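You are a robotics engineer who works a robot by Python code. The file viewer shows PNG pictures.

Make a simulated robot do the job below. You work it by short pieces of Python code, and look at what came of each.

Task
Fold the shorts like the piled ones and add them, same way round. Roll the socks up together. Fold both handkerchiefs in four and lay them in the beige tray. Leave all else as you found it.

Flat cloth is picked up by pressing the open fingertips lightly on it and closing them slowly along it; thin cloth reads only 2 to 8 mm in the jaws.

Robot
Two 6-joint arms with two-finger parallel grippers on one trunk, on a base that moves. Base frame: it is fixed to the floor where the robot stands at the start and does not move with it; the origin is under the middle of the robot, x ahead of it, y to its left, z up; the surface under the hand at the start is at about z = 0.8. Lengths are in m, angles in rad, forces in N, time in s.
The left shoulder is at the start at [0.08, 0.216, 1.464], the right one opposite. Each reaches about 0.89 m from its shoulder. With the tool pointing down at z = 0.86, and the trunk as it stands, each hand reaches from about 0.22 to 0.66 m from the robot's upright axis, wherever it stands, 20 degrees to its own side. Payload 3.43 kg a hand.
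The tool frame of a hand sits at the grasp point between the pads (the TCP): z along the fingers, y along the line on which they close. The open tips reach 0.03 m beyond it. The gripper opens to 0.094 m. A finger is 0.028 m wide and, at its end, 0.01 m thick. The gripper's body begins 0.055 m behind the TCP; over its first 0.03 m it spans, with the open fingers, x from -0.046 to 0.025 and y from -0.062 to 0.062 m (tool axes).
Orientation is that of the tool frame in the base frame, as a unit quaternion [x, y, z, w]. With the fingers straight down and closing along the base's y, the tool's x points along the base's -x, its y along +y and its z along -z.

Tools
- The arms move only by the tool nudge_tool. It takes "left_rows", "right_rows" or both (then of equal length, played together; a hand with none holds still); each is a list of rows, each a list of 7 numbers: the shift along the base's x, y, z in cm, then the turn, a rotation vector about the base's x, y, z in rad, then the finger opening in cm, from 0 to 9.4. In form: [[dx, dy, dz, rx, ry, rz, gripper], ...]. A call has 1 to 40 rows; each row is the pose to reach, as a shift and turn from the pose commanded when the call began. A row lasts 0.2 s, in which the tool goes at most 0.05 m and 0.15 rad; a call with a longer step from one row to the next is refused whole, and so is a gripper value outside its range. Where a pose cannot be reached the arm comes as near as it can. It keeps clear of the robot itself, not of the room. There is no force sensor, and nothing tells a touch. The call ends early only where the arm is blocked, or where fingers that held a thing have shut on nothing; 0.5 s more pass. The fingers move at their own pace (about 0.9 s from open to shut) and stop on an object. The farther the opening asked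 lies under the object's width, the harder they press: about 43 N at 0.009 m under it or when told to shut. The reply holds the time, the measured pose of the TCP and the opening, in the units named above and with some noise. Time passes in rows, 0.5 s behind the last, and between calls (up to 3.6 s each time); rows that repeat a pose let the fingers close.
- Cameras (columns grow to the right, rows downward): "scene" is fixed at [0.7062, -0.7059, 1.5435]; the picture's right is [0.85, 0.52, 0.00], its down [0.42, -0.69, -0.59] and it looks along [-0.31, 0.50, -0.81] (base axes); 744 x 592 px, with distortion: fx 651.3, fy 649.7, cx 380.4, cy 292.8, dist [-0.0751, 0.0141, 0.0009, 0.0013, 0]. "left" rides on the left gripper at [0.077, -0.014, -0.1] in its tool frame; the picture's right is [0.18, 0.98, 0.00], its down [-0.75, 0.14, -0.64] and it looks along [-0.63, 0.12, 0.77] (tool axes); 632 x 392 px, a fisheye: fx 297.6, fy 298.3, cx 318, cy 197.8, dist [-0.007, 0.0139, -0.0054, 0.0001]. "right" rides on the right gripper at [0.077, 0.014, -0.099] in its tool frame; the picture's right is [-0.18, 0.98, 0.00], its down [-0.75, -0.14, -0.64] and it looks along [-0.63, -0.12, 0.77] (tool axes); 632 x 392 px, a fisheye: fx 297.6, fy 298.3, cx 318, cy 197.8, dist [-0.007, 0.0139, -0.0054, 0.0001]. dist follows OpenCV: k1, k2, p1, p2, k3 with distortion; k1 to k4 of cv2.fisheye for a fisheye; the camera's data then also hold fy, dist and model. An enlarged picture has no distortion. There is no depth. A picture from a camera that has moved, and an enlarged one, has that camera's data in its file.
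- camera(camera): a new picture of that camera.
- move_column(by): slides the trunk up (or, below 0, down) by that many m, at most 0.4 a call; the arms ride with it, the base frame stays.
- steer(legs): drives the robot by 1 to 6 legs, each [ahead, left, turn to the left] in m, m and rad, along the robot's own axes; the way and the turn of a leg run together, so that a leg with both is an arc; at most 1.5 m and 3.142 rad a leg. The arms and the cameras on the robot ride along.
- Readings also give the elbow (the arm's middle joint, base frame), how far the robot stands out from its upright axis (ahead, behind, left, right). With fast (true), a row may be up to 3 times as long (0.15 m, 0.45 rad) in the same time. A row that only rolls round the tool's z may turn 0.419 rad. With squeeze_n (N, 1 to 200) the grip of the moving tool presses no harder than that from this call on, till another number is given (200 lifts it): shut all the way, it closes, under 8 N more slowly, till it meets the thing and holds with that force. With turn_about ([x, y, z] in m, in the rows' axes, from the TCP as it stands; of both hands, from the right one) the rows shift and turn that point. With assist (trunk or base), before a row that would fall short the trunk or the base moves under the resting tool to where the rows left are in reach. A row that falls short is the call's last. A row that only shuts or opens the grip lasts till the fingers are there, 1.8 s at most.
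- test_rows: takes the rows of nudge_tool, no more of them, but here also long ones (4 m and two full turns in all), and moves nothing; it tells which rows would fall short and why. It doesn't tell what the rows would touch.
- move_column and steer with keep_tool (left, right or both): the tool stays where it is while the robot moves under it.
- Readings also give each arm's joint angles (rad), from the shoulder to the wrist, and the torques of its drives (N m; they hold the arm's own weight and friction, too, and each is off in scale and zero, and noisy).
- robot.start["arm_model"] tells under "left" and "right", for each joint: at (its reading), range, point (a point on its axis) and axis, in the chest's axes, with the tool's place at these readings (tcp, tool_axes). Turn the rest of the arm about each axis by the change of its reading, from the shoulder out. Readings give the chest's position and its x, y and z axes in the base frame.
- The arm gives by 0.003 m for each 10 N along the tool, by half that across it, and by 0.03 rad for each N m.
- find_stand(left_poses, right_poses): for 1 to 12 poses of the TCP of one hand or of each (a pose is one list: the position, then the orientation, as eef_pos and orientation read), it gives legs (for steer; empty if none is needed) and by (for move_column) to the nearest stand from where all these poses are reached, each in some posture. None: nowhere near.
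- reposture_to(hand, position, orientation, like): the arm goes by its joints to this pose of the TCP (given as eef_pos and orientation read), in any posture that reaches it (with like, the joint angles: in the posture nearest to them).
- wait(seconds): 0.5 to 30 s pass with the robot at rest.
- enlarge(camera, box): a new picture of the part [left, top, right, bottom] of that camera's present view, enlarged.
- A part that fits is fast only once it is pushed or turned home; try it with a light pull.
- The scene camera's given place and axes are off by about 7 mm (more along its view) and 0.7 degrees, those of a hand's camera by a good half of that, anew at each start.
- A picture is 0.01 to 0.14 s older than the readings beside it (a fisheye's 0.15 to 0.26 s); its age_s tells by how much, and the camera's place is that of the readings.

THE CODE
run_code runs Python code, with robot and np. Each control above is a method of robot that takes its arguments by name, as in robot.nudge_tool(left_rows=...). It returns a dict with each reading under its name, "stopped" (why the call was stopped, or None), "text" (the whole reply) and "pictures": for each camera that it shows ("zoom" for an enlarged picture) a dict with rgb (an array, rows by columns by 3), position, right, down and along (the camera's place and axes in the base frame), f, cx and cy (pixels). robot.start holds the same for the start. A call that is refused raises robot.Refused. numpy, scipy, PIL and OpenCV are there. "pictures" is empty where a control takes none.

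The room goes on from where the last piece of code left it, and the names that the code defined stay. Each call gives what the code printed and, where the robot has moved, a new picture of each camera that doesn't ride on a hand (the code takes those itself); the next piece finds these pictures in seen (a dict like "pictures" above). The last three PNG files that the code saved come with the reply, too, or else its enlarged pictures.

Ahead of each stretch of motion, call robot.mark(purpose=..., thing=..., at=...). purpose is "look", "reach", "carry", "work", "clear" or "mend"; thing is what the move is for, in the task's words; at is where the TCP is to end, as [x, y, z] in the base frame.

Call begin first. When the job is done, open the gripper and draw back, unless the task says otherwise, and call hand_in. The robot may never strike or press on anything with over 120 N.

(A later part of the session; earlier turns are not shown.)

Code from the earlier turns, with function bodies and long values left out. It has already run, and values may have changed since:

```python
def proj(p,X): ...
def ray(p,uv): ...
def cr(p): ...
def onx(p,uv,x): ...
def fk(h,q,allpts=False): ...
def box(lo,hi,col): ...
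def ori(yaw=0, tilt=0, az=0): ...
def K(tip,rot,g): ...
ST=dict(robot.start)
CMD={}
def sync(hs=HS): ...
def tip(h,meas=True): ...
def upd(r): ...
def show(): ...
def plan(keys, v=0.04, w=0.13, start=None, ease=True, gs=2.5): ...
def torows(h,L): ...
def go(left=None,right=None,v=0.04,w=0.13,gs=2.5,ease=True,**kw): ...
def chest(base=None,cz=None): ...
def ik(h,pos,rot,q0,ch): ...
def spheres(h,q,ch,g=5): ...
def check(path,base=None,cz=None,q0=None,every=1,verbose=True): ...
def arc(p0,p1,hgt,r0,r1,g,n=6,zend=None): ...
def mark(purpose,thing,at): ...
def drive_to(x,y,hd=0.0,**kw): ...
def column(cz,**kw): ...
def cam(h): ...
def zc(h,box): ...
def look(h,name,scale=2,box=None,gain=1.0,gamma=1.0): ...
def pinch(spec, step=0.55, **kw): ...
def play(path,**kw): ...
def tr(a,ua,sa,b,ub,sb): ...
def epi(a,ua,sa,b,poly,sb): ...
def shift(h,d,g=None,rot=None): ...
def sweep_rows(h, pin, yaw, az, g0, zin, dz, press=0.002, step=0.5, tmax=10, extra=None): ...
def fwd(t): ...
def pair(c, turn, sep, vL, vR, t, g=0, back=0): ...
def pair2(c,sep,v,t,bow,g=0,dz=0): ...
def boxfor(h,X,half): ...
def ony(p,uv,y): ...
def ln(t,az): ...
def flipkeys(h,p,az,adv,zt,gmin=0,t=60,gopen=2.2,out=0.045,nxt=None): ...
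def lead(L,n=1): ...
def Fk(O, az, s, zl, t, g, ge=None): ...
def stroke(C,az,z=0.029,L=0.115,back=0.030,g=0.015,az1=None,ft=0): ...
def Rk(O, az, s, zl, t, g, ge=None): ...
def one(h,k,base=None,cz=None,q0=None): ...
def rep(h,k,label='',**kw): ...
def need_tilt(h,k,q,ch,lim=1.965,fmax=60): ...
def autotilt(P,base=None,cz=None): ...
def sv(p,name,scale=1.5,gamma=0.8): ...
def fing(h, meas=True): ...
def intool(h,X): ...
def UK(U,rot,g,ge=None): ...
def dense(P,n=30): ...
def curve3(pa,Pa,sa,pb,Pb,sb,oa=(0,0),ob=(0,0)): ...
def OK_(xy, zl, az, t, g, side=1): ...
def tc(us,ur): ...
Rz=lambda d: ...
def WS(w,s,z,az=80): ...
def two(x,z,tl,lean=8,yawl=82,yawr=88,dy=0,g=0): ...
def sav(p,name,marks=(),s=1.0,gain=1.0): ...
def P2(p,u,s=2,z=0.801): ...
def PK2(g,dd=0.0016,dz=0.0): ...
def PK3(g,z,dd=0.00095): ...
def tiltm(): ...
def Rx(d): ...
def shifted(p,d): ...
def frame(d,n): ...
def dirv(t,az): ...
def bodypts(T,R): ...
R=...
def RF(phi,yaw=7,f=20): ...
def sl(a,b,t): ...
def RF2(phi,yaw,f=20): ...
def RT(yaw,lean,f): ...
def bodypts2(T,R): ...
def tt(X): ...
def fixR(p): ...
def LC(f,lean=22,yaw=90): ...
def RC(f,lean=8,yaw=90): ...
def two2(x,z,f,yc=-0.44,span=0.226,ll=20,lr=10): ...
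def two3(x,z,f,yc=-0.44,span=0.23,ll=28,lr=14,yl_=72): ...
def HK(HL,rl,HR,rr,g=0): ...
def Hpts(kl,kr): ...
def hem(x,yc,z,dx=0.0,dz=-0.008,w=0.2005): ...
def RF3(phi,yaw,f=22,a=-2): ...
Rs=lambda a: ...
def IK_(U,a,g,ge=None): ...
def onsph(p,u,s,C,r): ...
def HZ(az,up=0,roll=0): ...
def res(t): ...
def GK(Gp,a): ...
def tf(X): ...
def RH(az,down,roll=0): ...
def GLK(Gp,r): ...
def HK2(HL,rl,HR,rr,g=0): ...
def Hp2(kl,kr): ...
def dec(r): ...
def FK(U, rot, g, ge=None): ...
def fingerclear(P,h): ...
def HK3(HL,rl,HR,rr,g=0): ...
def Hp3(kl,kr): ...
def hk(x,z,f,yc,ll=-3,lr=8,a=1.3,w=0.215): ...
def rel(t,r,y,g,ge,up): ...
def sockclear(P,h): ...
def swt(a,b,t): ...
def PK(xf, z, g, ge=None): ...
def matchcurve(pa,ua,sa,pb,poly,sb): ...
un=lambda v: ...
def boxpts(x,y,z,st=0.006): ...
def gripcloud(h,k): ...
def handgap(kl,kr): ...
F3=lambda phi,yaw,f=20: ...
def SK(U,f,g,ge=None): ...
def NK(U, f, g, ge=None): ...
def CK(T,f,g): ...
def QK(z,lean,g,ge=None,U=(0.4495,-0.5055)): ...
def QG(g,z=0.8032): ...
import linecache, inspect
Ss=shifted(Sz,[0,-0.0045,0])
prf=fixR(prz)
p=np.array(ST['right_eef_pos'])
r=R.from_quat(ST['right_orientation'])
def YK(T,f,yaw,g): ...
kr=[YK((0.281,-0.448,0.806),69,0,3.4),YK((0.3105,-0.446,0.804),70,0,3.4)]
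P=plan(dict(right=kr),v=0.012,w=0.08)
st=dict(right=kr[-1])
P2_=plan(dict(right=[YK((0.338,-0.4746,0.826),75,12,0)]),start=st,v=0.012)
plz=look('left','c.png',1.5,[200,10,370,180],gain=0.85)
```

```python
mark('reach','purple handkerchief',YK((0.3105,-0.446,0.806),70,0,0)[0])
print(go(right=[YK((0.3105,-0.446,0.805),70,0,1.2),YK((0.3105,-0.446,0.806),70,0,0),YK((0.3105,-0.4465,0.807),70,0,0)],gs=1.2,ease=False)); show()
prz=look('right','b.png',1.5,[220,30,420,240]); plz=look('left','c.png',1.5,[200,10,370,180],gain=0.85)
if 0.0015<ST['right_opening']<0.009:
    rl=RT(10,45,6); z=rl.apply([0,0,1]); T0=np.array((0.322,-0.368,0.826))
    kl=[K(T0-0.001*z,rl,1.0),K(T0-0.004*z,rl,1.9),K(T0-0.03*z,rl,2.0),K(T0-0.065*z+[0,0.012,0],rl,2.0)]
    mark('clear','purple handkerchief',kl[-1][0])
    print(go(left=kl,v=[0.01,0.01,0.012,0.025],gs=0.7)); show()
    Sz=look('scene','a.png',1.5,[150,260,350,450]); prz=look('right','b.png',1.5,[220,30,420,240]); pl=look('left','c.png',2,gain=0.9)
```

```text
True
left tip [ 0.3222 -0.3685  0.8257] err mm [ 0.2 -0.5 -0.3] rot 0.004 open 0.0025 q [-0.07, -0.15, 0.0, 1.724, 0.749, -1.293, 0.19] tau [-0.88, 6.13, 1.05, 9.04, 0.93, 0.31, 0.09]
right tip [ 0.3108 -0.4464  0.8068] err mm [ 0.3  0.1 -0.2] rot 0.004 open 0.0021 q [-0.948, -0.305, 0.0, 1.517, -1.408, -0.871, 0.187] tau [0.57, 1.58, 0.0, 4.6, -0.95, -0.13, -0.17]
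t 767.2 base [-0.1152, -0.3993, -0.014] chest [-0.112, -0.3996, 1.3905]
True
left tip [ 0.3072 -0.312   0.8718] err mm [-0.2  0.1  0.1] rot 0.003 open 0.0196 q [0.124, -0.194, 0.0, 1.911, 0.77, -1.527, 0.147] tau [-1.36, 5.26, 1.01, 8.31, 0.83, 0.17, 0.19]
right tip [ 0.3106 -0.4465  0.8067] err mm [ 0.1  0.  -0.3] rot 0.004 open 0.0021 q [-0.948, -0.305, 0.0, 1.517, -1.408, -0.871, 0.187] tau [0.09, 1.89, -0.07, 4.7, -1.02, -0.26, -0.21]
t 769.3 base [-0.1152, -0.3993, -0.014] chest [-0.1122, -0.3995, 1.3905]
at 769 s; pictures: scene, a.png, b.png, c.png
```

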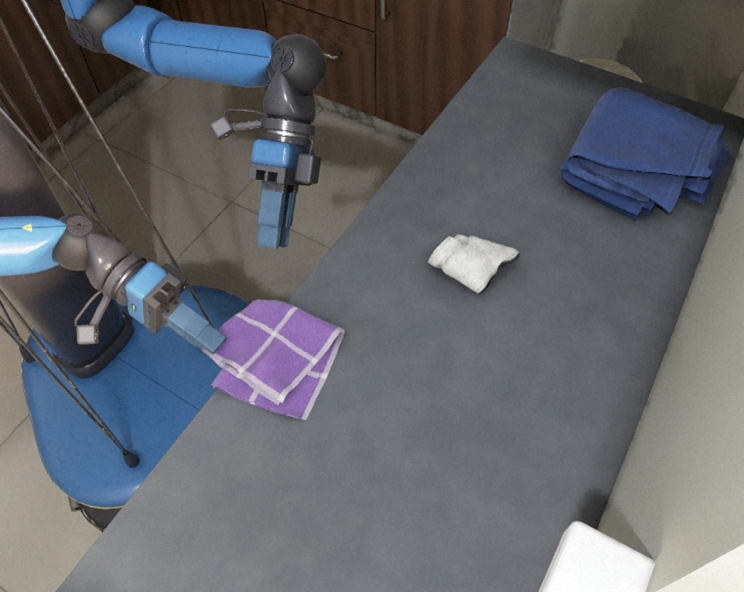

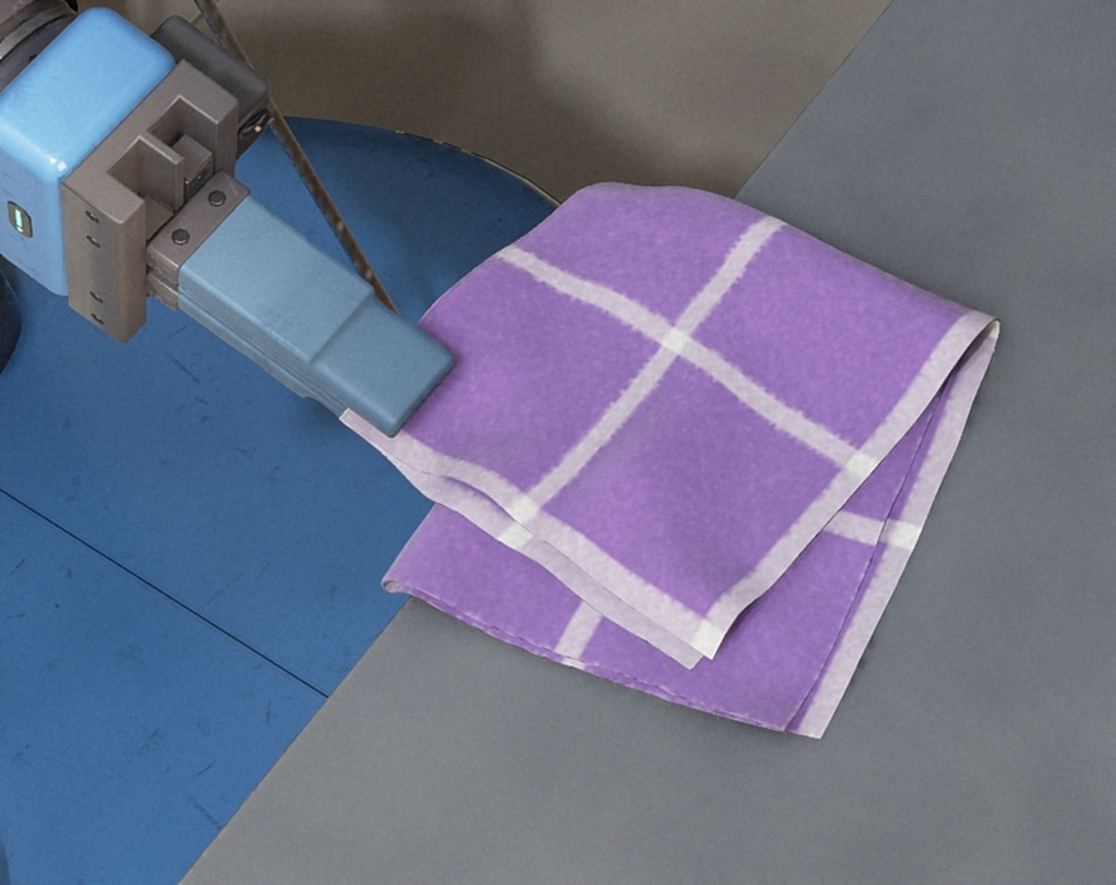

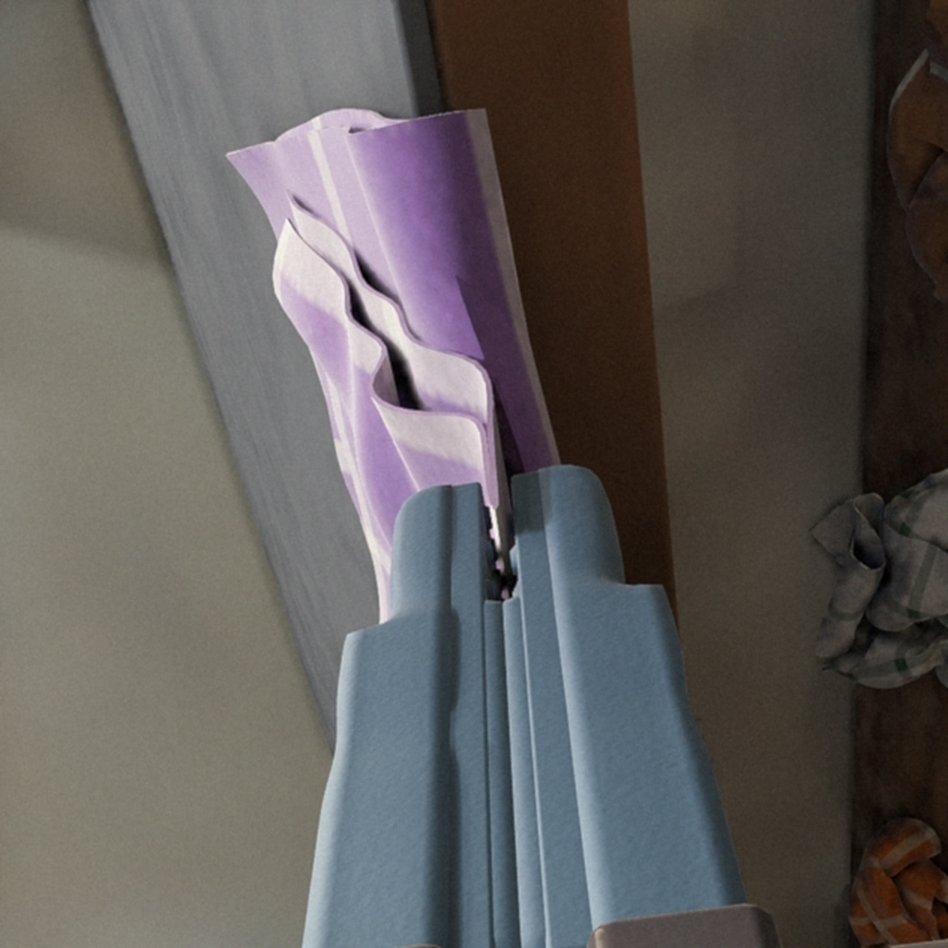

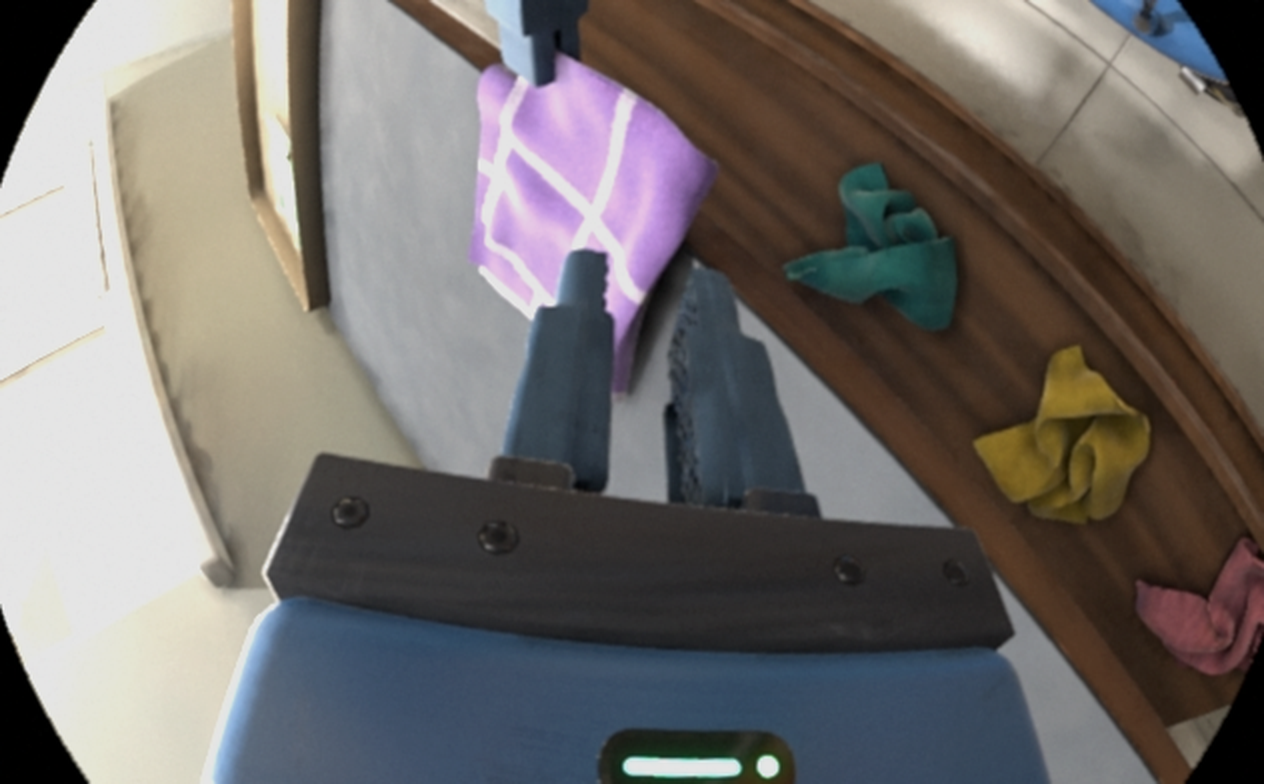

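```python
kr=[YK((0.314,-0.453,0.825),70,3,0),YK((0.336,-0.4755,0.828),70,12,0)]
P=plan(dict(right=kr),v=0.008,w=0.05); check(P,every=3); print(fingerclear(P,'right'))
mark('work','purple handkerchief',kr[-1][0])
print(play(P)); show()
Sz=look('scene','a.png',1.5,[150,260,350,450]); prz=look('right','b.png',1.5,[220,30,420,240]); plz=look('left','c.png',1.5,[200,0,400,200],gain=0.85)
```

```text
0 | r [-0.93 -0.31  1.54 -1.40 -0.84  0.16] e0.000 wall0.500 sill0.50 tab9.000 | gap 0.107
 3 | r [-0.82 -0.37  1.63 -1.40 -0.68  0.07] e0.000 wall0.494 sill0.49 tab9.000 | gap 0.116
 6 | r [-0.60 -0.40  1.65 -1.42 -0.38 -0.02] e0.000 wall0.478 sill0.47 tab9.000 | gap 0.130
 7 | r [-0.55 -0.40  1.65 -1.41 -0.31 -0.05] e0.000 wall0.475 sill0.47 tab9.000 | gap 0.133
[np.float64(33.4), np.float64(34.8), np.float64(34.5), np.float64(32.2), np.float64(29.0), np.float64(25.1), np.float64(21.3), np.float64(19.7)]
True
left tip [ 0.3073 -0.3122  0.8715] err mm [-0.1 -0.1 -0.2] rot 0.003 open 0.0196 q [0.124, -0.194, 0.0, 1.909, 0.77, -1.527, 0.147] tau [-1.01, 5.12, 1.0, 8.35, 0.91, 0.23, 0.15]
right tip [ 0.3358 -0.4758  0.8278] err mm [-0.2 -0.3 -0.2] rot 0.003 open 0.0021 q [-0.562, -0.403, 0.0, 1.655, -1.436, -0.323, -0.019] tau [-0.31, 0.37, -0.06, 5.17, -0.49, -0.02, -0.2]
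t 771.2 base [-0.1152, -0.3993, -0.014] chest [-0.1121, -0.3996, 1.3905]
at 771 s; pictures: scene, a.png, b.png, c.png
```

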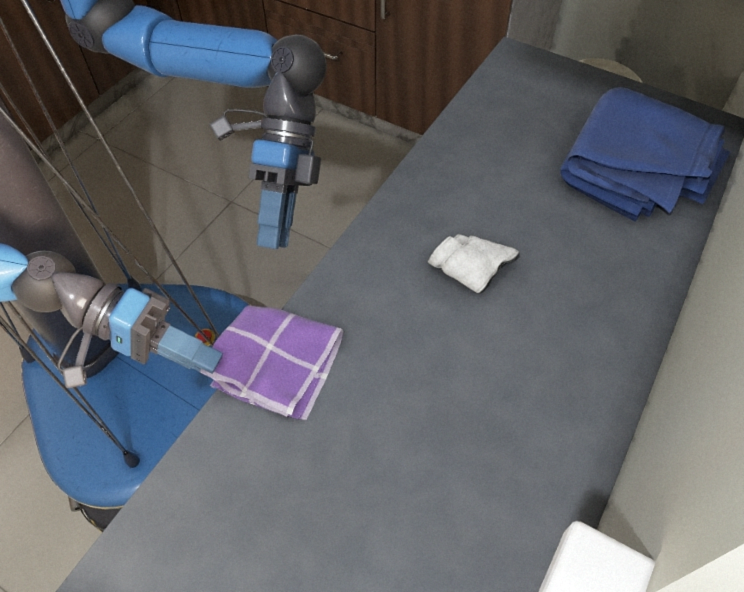

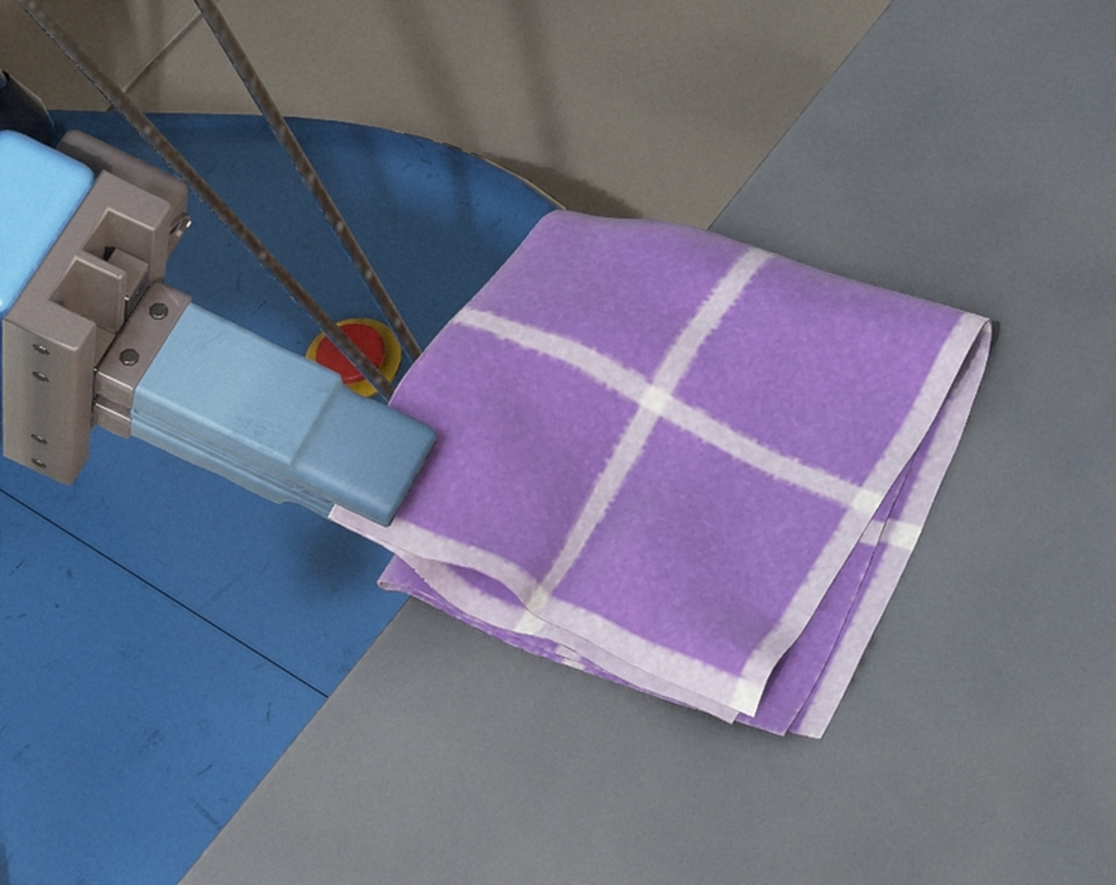

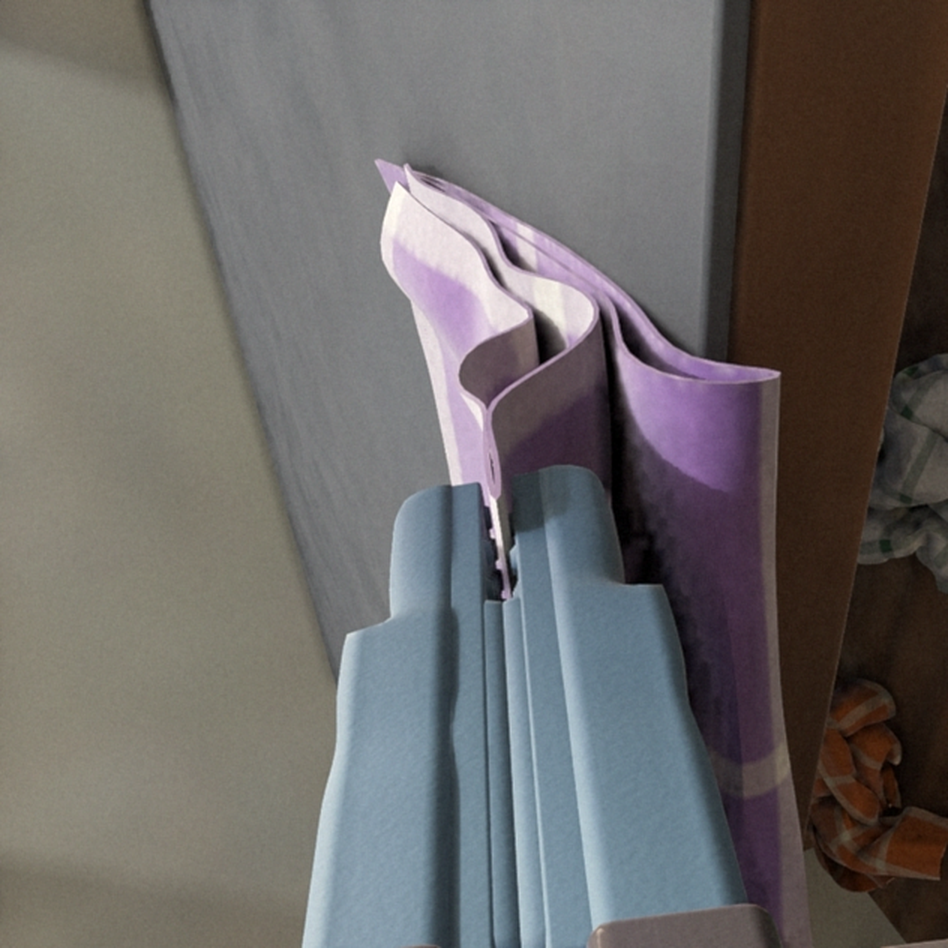

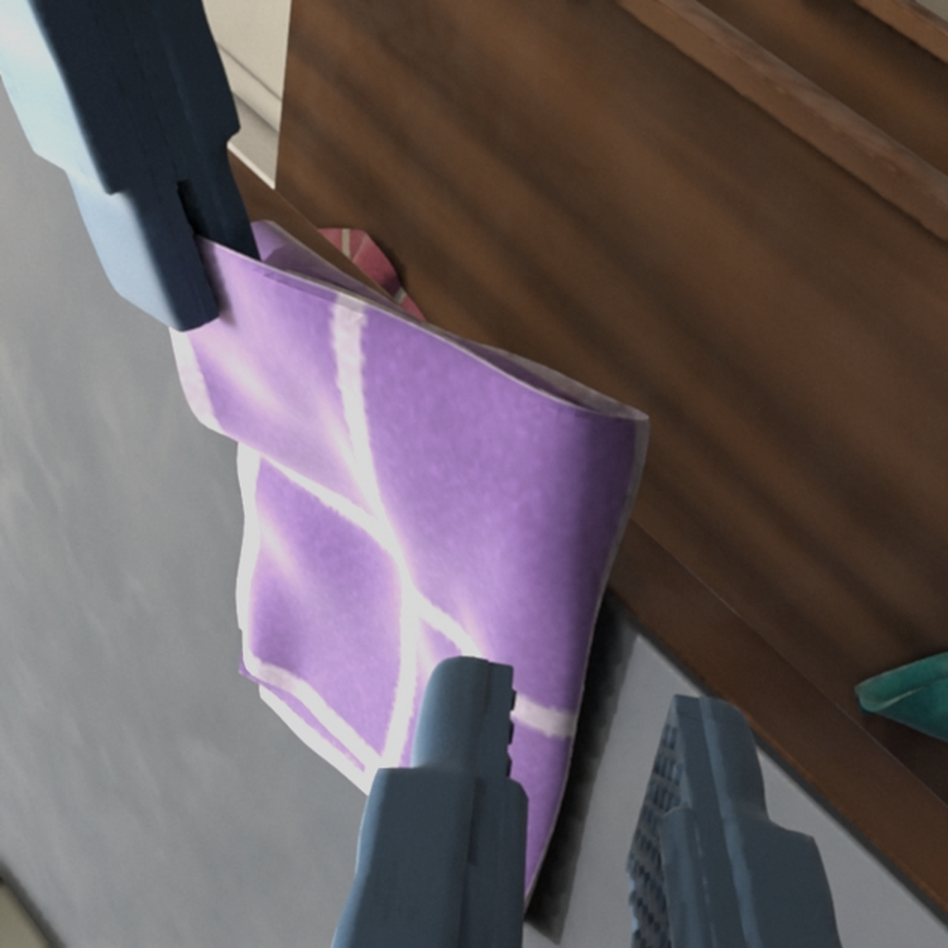

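```python
Ss=shifted(Sz,[0,-0.0045,0]); prf=fixR(prz)
for n,a,b in [('upper end',(329,514),(494,497)),('lower end',(381,587),(780,373)),('L4',(755,716),(396,183)),('L3',(734,723),(407,164)),('L2',(784,735),(375,160))]:
    print(n,tr(Ss,a,1.5,prf,b,1.5))
print('corner',tr(Ss,(555,211),1.5,plz,(648,415),1.5),'stripe up',tr(Ss,(455,316),1.5,plz,(350,297),1.5),'lower end',tr(plz,(265,221),1.5,prf,(780,373),1.5))
print('L1',P2(Ss,(822,738),1.5,0.801),'farfold',P2(Ss,(990,320),1.5,0.808))
prz2=look('right','a.png',1.5,[290,90,430,260],gamma=0.7); prf2=fixR(prz2)
plz2=look('left','b.png',1.5,[240,30,350,110],gamma=0.7)
```

```text
upper end (array([ 0.3232, -0.4978,  0.8323]), np.float64(0.003))
lower end (array([ 0.3294, -0.4966,  0.7942]), np.float64(0.0027))
L4 (array([ 0.4442, -0.477 ,  0.8037]), np.float64(0.0021))
L3 (array([ 0.4401, -0.4814,  0.8023]), np.float64(0.0023))
L2 (array([ 0.4542, -0.4777,  0.8043]), np.float64(0.0021))
corner (array([ 0.2989, -0.3698,  0.8033]), np.float64(0.0031)) stripe up (array([ 0.3083, -0.425 ,  0.8262]), np.float64(0.0014)) lower end (array([ 0.3332, -0.4976,  0.7927]), np.float64(0.0013))
L1 [ 0.4614 -0.47    0.801 ] farfold [ 0.431  -0.3393  0.808 ]
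at 771 s; pictures: a.png, b.png
```

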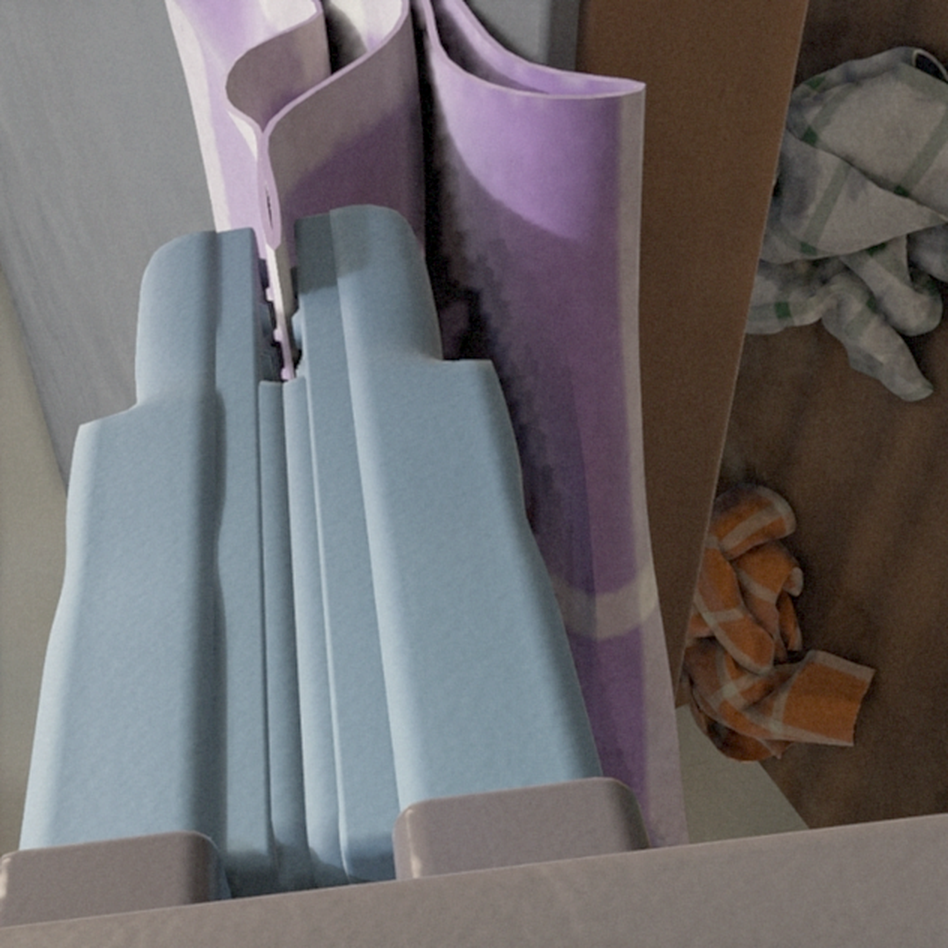

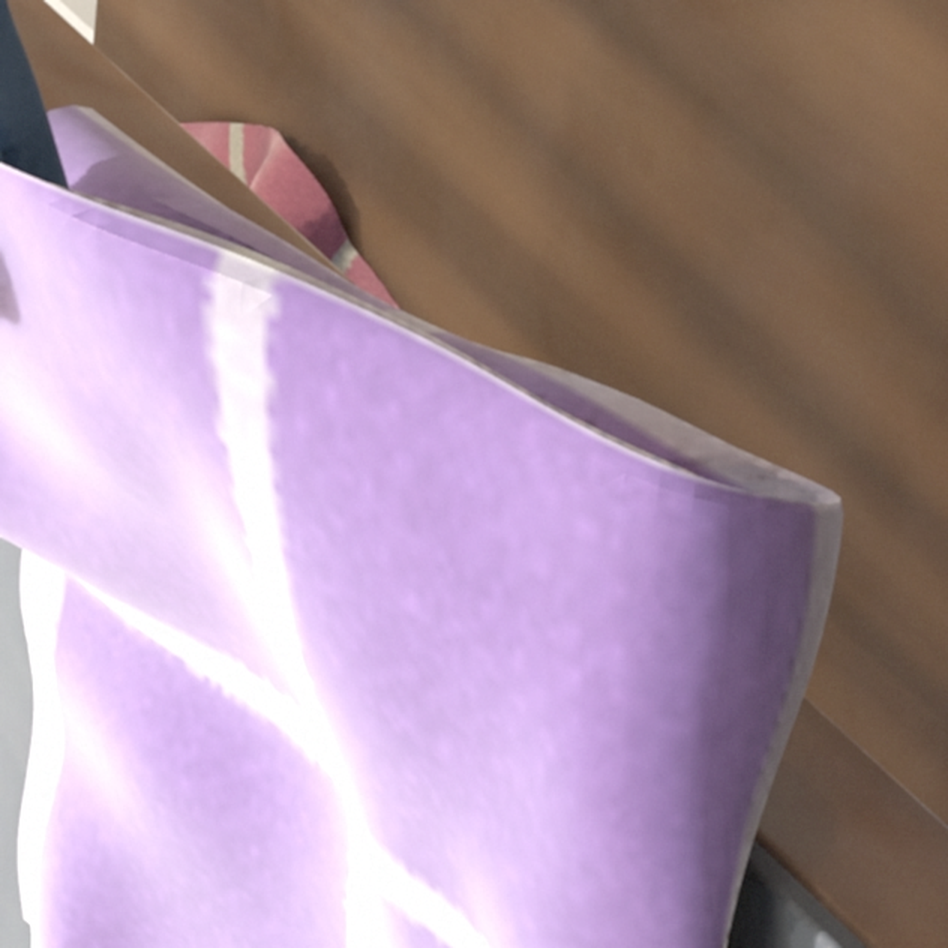

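```python
poly=[(643,83),(641,200),(640,350),(644,480),(657,590),(668,680),(688,840)]
for u in [(85,107),(180,172),(260,222),(335,270),(480,345),(560,365),(640,397),(740,450)]:
    print(u,matchcurve(plz2,u,1.5,prf2,poly,1.5))
for y in (-0.46,-0.45,-0.44,-0.43,-0.42,-0.41):
    d=ray(prf2,np.array((655,600))/1.5); o=np.array(prf2['position']); 
    d=d if np.ndim(d)==1 else d[1]
    print(y,np.round(o+d*(y-o[1])/d[1],4))
# table edge, from the right camera
for u in [(548,20),(546,60)]: print('top edge',P2(prf2,u,1.5,0.8))
for u in [(710,100),(703,300)]: print('top edge',P2(prf,u,1.5,0.8))
```

```text
(85, 107) (array([ 0.3334, -0.4973,  0.792 ]), 0.0007, array([643.,  83.]))
(180, 172) (array([ 0.3334, -0.482 ,  0.7897]), 0.0, array([641., 212.]))
(260, 222) (array([ 0.3311, -0.4667,  0.7895]), 0.0, array([640., 344.]))
(335, 270) (array([ 0.3297, -0.4539,  0.7886]), 0.0, array([643., 437.]))
(480, 345) (array([ 0.3253, -0.4308,  0.7868]), 0.0, array([657., 590.]))
(560, 365) (array([ 0.3206, -0.4188,  0.7867]), 0.0, array([668., 676.]))
(640, 397) (array([ 0.3177, -0.4077,  0.7858]), 0.0, array([676., 740.]))
(740, 450) (array([ 0.3158, -0.3945,  0.7841]), 0.0001, array([683., 800.]))
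-0.46 [ 0.3053 -0.46    0.8027]
-0.45 [ 0.3117 -0.45    0.7976]
-0.44 [ 0.3181 -0.44    0.7925]
-0.43 [ 0.3245 -0.43    0.7874]
-0.42 [ 0.331  -0.42    0.7823]
-0.41 [ 0.3374 -0.41    0.7772]
top edge [ 0.3356 -0.5046  0.8   ]
top edge [ 0.3355 -0.5008  0.8   ]
top edge [ 0.3371 -0.5276  0.8   ]
top edge [ 0.3365 -0.507   0.8   ]
at 771 s; pictures: none, as the robot has not moved
```

```python
ks=sorted([k for k in linecache.cache if k.startswith('code')],key=lambda k:int(k[4:]) if k[4:].isdigit() else 0)
def rayy(p,u,s,y,ax=1):
    d=ray(p,np.array(u)/s); d=d if np.ndim(d)==1 else d[1]; o=np.array(p['position']); return o+d*(y-o[ax])/d[ax]
for y in (-0.365,-0.37,-0.375,-0.38,-0.385):
    X=rayy(plz2,(838,497),1.5,y); print(np.round(X,4),np.round(proj(Ss,X)*1.5))
polyS=[(555,211),(600,218),(660,224),(712,231),(760,247),(860,280),(985,316)]
for u in [(645,450),(633,520),(612,580),(596,630),(580,700),(575,725)]:
    print(u,matchcurve(plz,u,1.5,Ss,polyS,1.5))
print('stripe on fold',tr(plz,(570,722),1.5,Ss,(765,252),1.5))
for yaw,lean in [(30,70),(40,70),(45,75),(20,70),(55,75)]:
    k=K((0.324,-0.394,0.797),RT(yaw,lean,0),3.5); P={'left':[k]}
    print(yaw,lean,end=' '); check(P); print(fingerclear(P,'left'),round(handgap(k,CMD['right']),3), np.round(k[1].as_matrix().T,2).tolist())
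```

```text
[ 0.2991 -0.365   0.8069] [574. 191.]
[ 0.3033 -0.37    0.7998] [579. 222.]
[ 0.3075 -0.375   0.7926] [583. 253.]
[ 0.3117 -0.38    0.7855] [588. 284.]
[ 0.3158 -0.385   0.7783] [593. 315.]
(645, 450) (array([ 0.3076, -0.3666,  0.8015]), 0.0, array([596., 217.]))
(633, 520) (array([ 0.3192, -0.3624,  0.8029]), 0.0, array([635., 222.]))
(612, 580) (array([ 0.3302, -0.3597,  0.806 ]), 0.0, array([669., 225.]))
(596, 630) (array([ 0.34  , -0.3573,  0.8083]), 0.0001, array([699., 229.]))
(580, 700) (array([ 0.3561, -0.354 ,  0.8088]), 0.0001, array([750., 244.]))
(575, 725) (array([ 0.3621, -0.3529,  0.8088]), 0.0001, array([768., 250.]))
stripe on fold (array([ 0.362 , -0.3541,  0.8093]), np.float64(0.0002))
30 70  0 | l [-0.06 -0.20  1.39  1.41 -0.91 -0.21] e0.000 wall0.480 sill0.49 tab9.000 | gap 0.065
[np.float64(8.9)] 0.055 [[-0.87, -0.5, 0.0], [-0.17, 0.3, -0.94], [0.47, -0.81, -0.34]]
40 70  0 | l [-0.17 -0.27  1.46  1.50 -0.64 -0.19] e0.000 wall0.480 sill0.49 tab9.000 | gap 0.065
[np.float64(11.1)] 0.053 [[-0.77, -0.64, -0.0], [-0.22, 0.26, -0.94], [0.6, -0.72, -0.34]]
45 75  0 | l [-0.23 -0.28  1.39  1.84 -0.54 -0.46] e0.000 wall0.482 sill0.49 tab9.000 | gap 0.066
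[np.float64(11.3)] 0.054 [[-0.71, -0.71, 0.0], [-0.18, 0.18, -0.97], [0.68, -0.68, -0.26]]
20 70  0 | l [ 0.01 -0.11  1.31  1.35 -1.13 -0.25] e0.000 wall0.478 sill0.49 tab0.012 | gap 0.065
[np.float64(6.9)] 0.056 [[-0.94, -0.34, 0.0], [-0.12, 0.32, -0.94], [0.32, -0.88, -0.34]]
55 75  0 | l [-0.42 -0.32  1.42  2.44 -0.27 -0.93] e0.000 wall0.482 sill0.50 tab9.000 | gap 0.053
[np.float64(13.7)] 0.032 [[-0.57, -0.82, 0.0], [-0.21, 0.15, -0.97], [0.79, -0.55, -0.26]]
at 771 s; pictures: none, as the robot has not moved
```

```python
rC=RT(35,77,0); MC=rC.as_matrix(); print(np.round(MC.T,3))
def LK(U,g,ge=None,r=None):   # left: lower finger's inner tip edge at U
    r=rC if r is None else r; ge=g if ge is None else ge
    return K(np.array(U)-r.apply([0,1,0])*ge/200,r,g)
hd=np.array([np.sin(np.radians(35)),-np.cos(np.radians(35)),0])
U0=np.array([0.3245,-0.392,0.777])
kl=[K((0.292,-0.325,0.835),sl(CMD['left'][1],rC,0.65),4.6),LK(U0-0.040*hd+[0,0,0.002],5.8)]
P=plan(dict(left=kl),v=0.02,w=0.11); check(P,every=2); print(fingerclear(P,'left'),[round(handgap(a,CMD['right']),3) for a in P['left']])
def tabclear(P,h):
    o=[]
    for k in P[h]:
        X=gripcloud(h,k); dx=0.340-X[:,0]; dz=X[:,2]-0.8
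        o.append(round(float(np.where((dx>0)|(dz>0),np.hypot(np.maximum(dx,0),np.maximum(dz,0)),np.maximum(dx,dz)).min())*1000,1))
    return o
print(tabclear(P,'left'), tabclear({'left':[LK(U0,5.8)]},'left'))
mark('reach','purple handkerchief',LK(U0,5.8)[0])
print(play(P)); show()
Sz=look('scene','a.png',1.5,[150,260,350,450]); pl=look('left','b.png',2,gain=0.9); plz=look('left','c.png',1.5,[210,0,440,200],gain=0.9)
```

```text
[[-0.819 -0.574  0.   ]
 [-0.129  0.184 -0.974]
 [ 0.559 -0.798 -0.225]]
 0 | l [ 0.15 -0.22  1.89  0.82 -1.48  0.12] e0.000 wall0.490 sill0.51 tab9.000 | gap 0.139
 2 | l [ 0.21 -0.29  1.79  1.01 -1.33 -0.01] e0.000 wall0.509 sill0.52 tab9.000 | gap 0.130
 4 | l [ 0.22 -0.32  1.65  1.24 -1.19 -0.16] e0.000 wall0.511 sill0.52 tab9.000 | gap 0.122
 6 | l [ 0.10 -0.29  1.46  1.51 -1.01 -0.33] e0.000 wall0.503 sill0.51 tab9.000 | gap 0.103
 7 | l [ 0.05 -0.28  1.40  1.60 -0.96 -0.39] e0.000 wall0.499 sill0.51 tab9.000 | gap 0.094
[np.float64(59.4), np.float64(53.3), np.float64(48.1), np.float64(44.3), np.float64(42.5), np.float64(38.5), np.float64(33.0), np.float64(29.0)] [0.116, 0.112, 0.108, 0.104, 0.101, 0.095, 0.087, 0.084]
[57.9, 51.5, 46.1, 42.3, 40.3, 36.5, 31.0, 27.0] [4.0]
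True
left tip [ 0.3056 -0.3646  0.8071] err mm [ 0.3 -0.  -0.1] rot 0.005 open 0.0585 q [0.052, -0.284, 0.0, 1.405, 1.6, -0.96, -0.394] tau [-1.07, 2.95, 1.22, 7.64, 1.1, -0.45, 0.07]
right tip [ 0.336  -0.4757  0.8282] err mm [ 0.  -0.2  0.2] rot 0.005 open 0.0021 q [-0.564, -0.403, 0.0, 1.656, -1.431, -0.323, -0.026] tau [0.11, 0.69, -0.27, 5.08, -0.45, 0.13, -0.2]
t 773.8 base [-0.1152, -0.3993, -0.014] chest [-0.112, -0.3996, 1.3905]
at 774 s; pictures: scene, a.png, b.png, c.png
```

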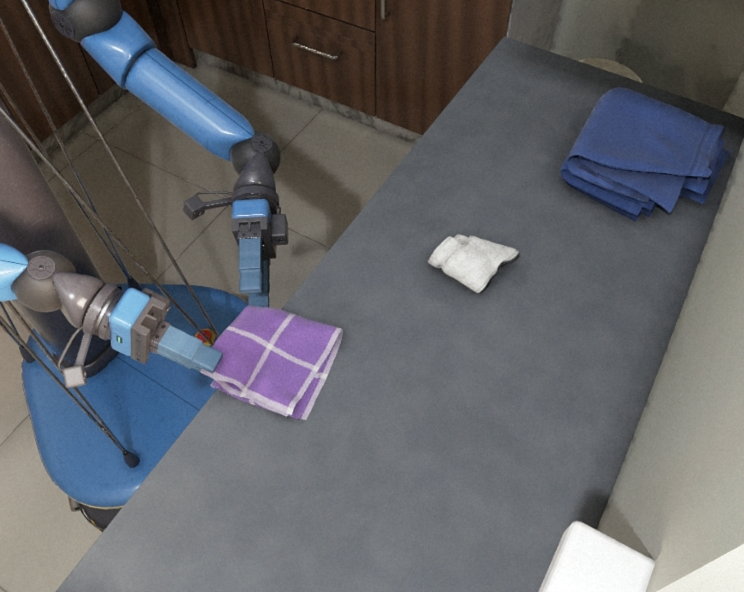

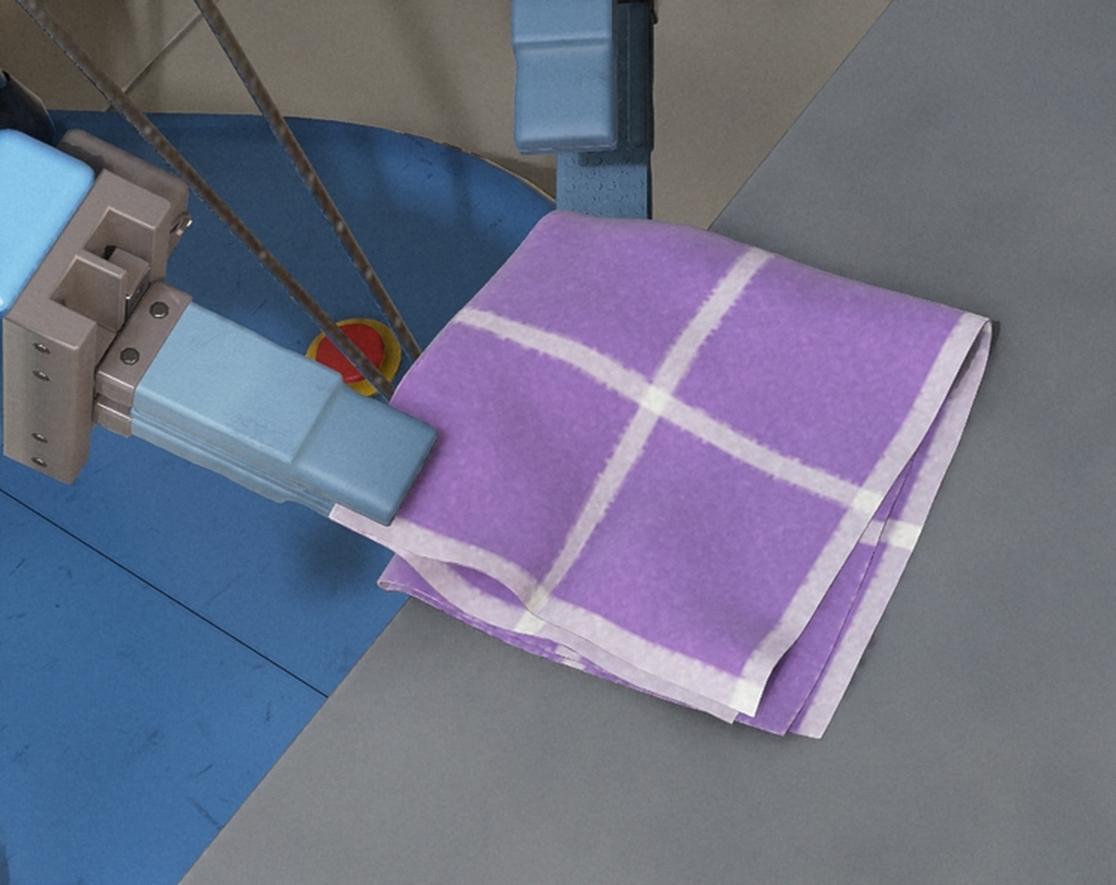

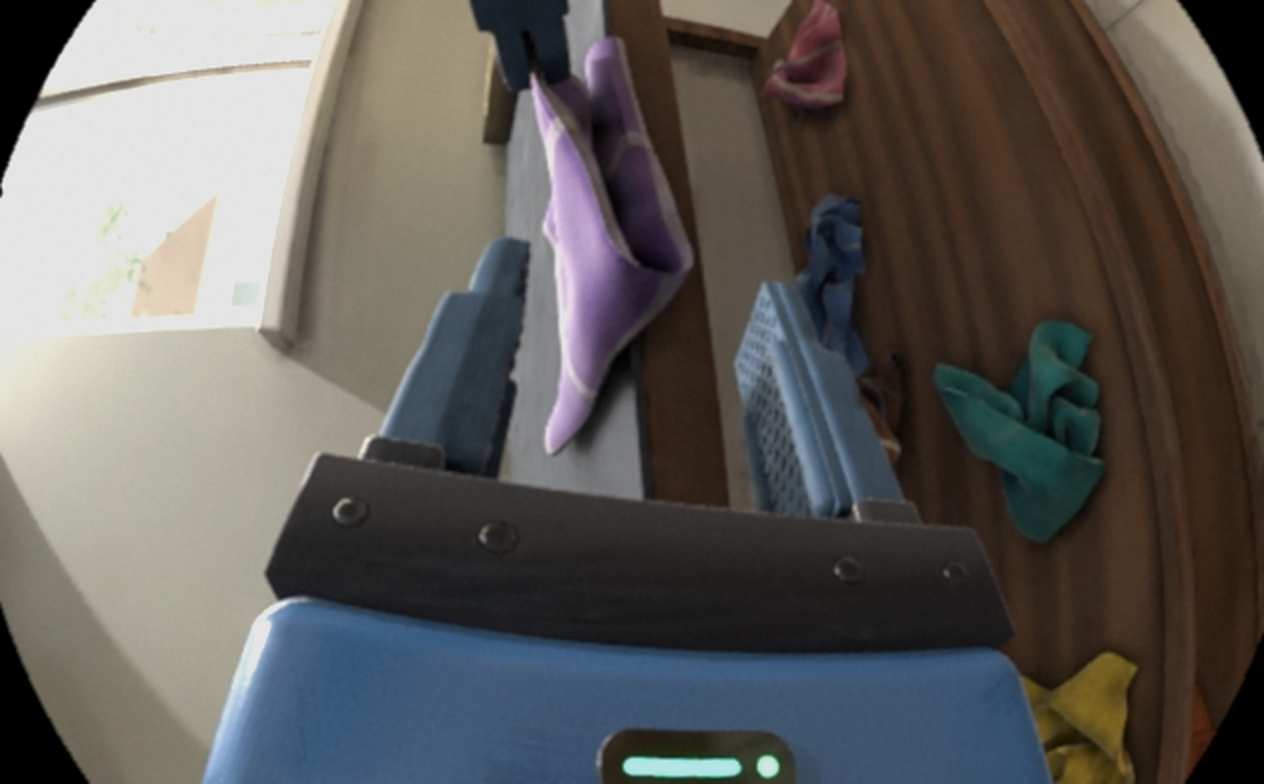

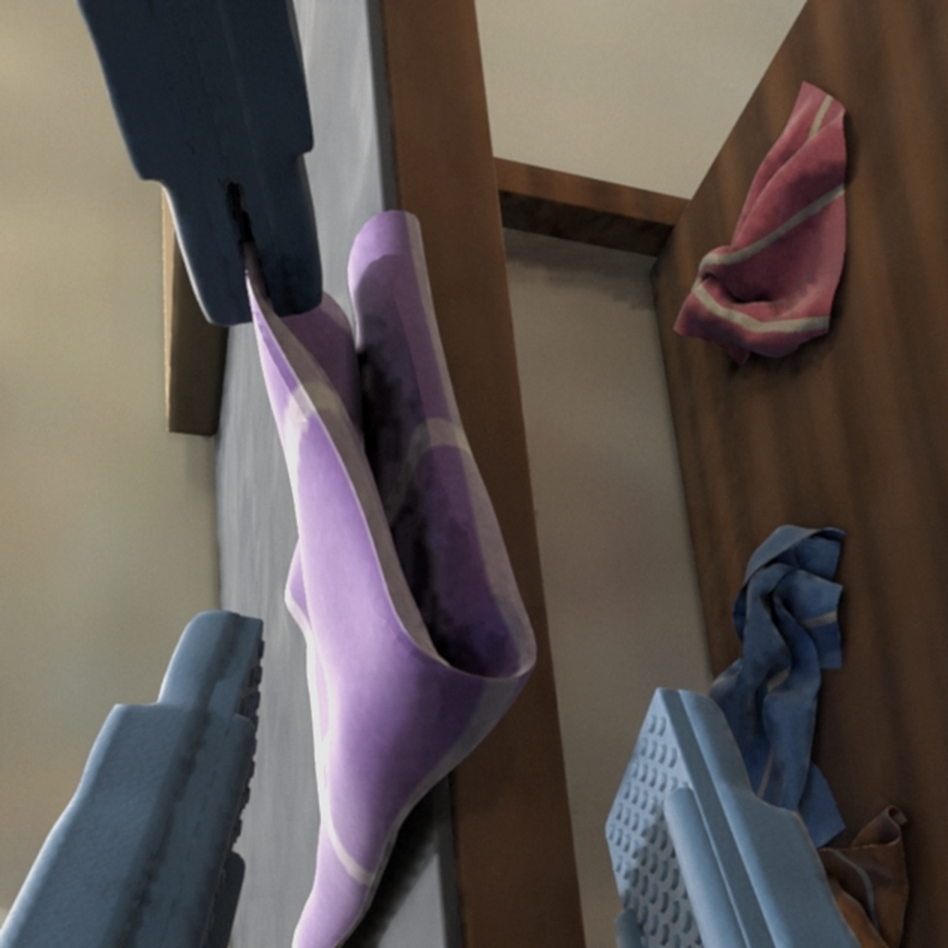

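```python
U0=np.array([0.324,-0.393,0.779])
kl=[LK(U0,5.6)]
P=plan(dict(left=kl),v=0.011,w=0.11); print(tabclear(P,'left'),[round(handgap(a,CMD['right']),3) for a in P['left']])
mark('reach','purple handkerchief',kl[-1][0])
print(play(P)); show()
Sz=look('scene','a.png',1.5,[150,260,350,450]); prz=look('right','b.png',1.5,[220,30,440,260],gamma=0.8); plz=look('left','c.png',1.5,[210,0,440,230],gain=0.95)
```

```text
[23.0, 15.8, 8.5, 4.5] [0.079, 0.067, 0.055, 0.049]
True
left tip [ 0.328  -0.3991  0.8059] err mm [ 0.4 -1.  -0.4] rot 0.003 open 0.0555 q [-0.103, -0.222, 0.0, 1.349, 1.672, -0.819, -0.398] tau [-0.49, 3.71, 0.93, 8.02, 0.84, -0.47, 0.14]
right tip [ 0.336  -0.4758  0.8283] err mm [ 0.  -0.3  0.3] rot 0.005 open 0.0021 q [-0.564, -0.403, 0.0, 1.656, -1.431, -0.325, -0.026] tau [0.3, 0.78, -0.1, 5.04, -0.52, 0.18, -0.17]
t 774.9 base [-0.1152, -0.3993, -0.014] chest [-0.112, -0.3996, 1.3905]
at 775 s; pictures: scene, a.png, b.png, c.png
```

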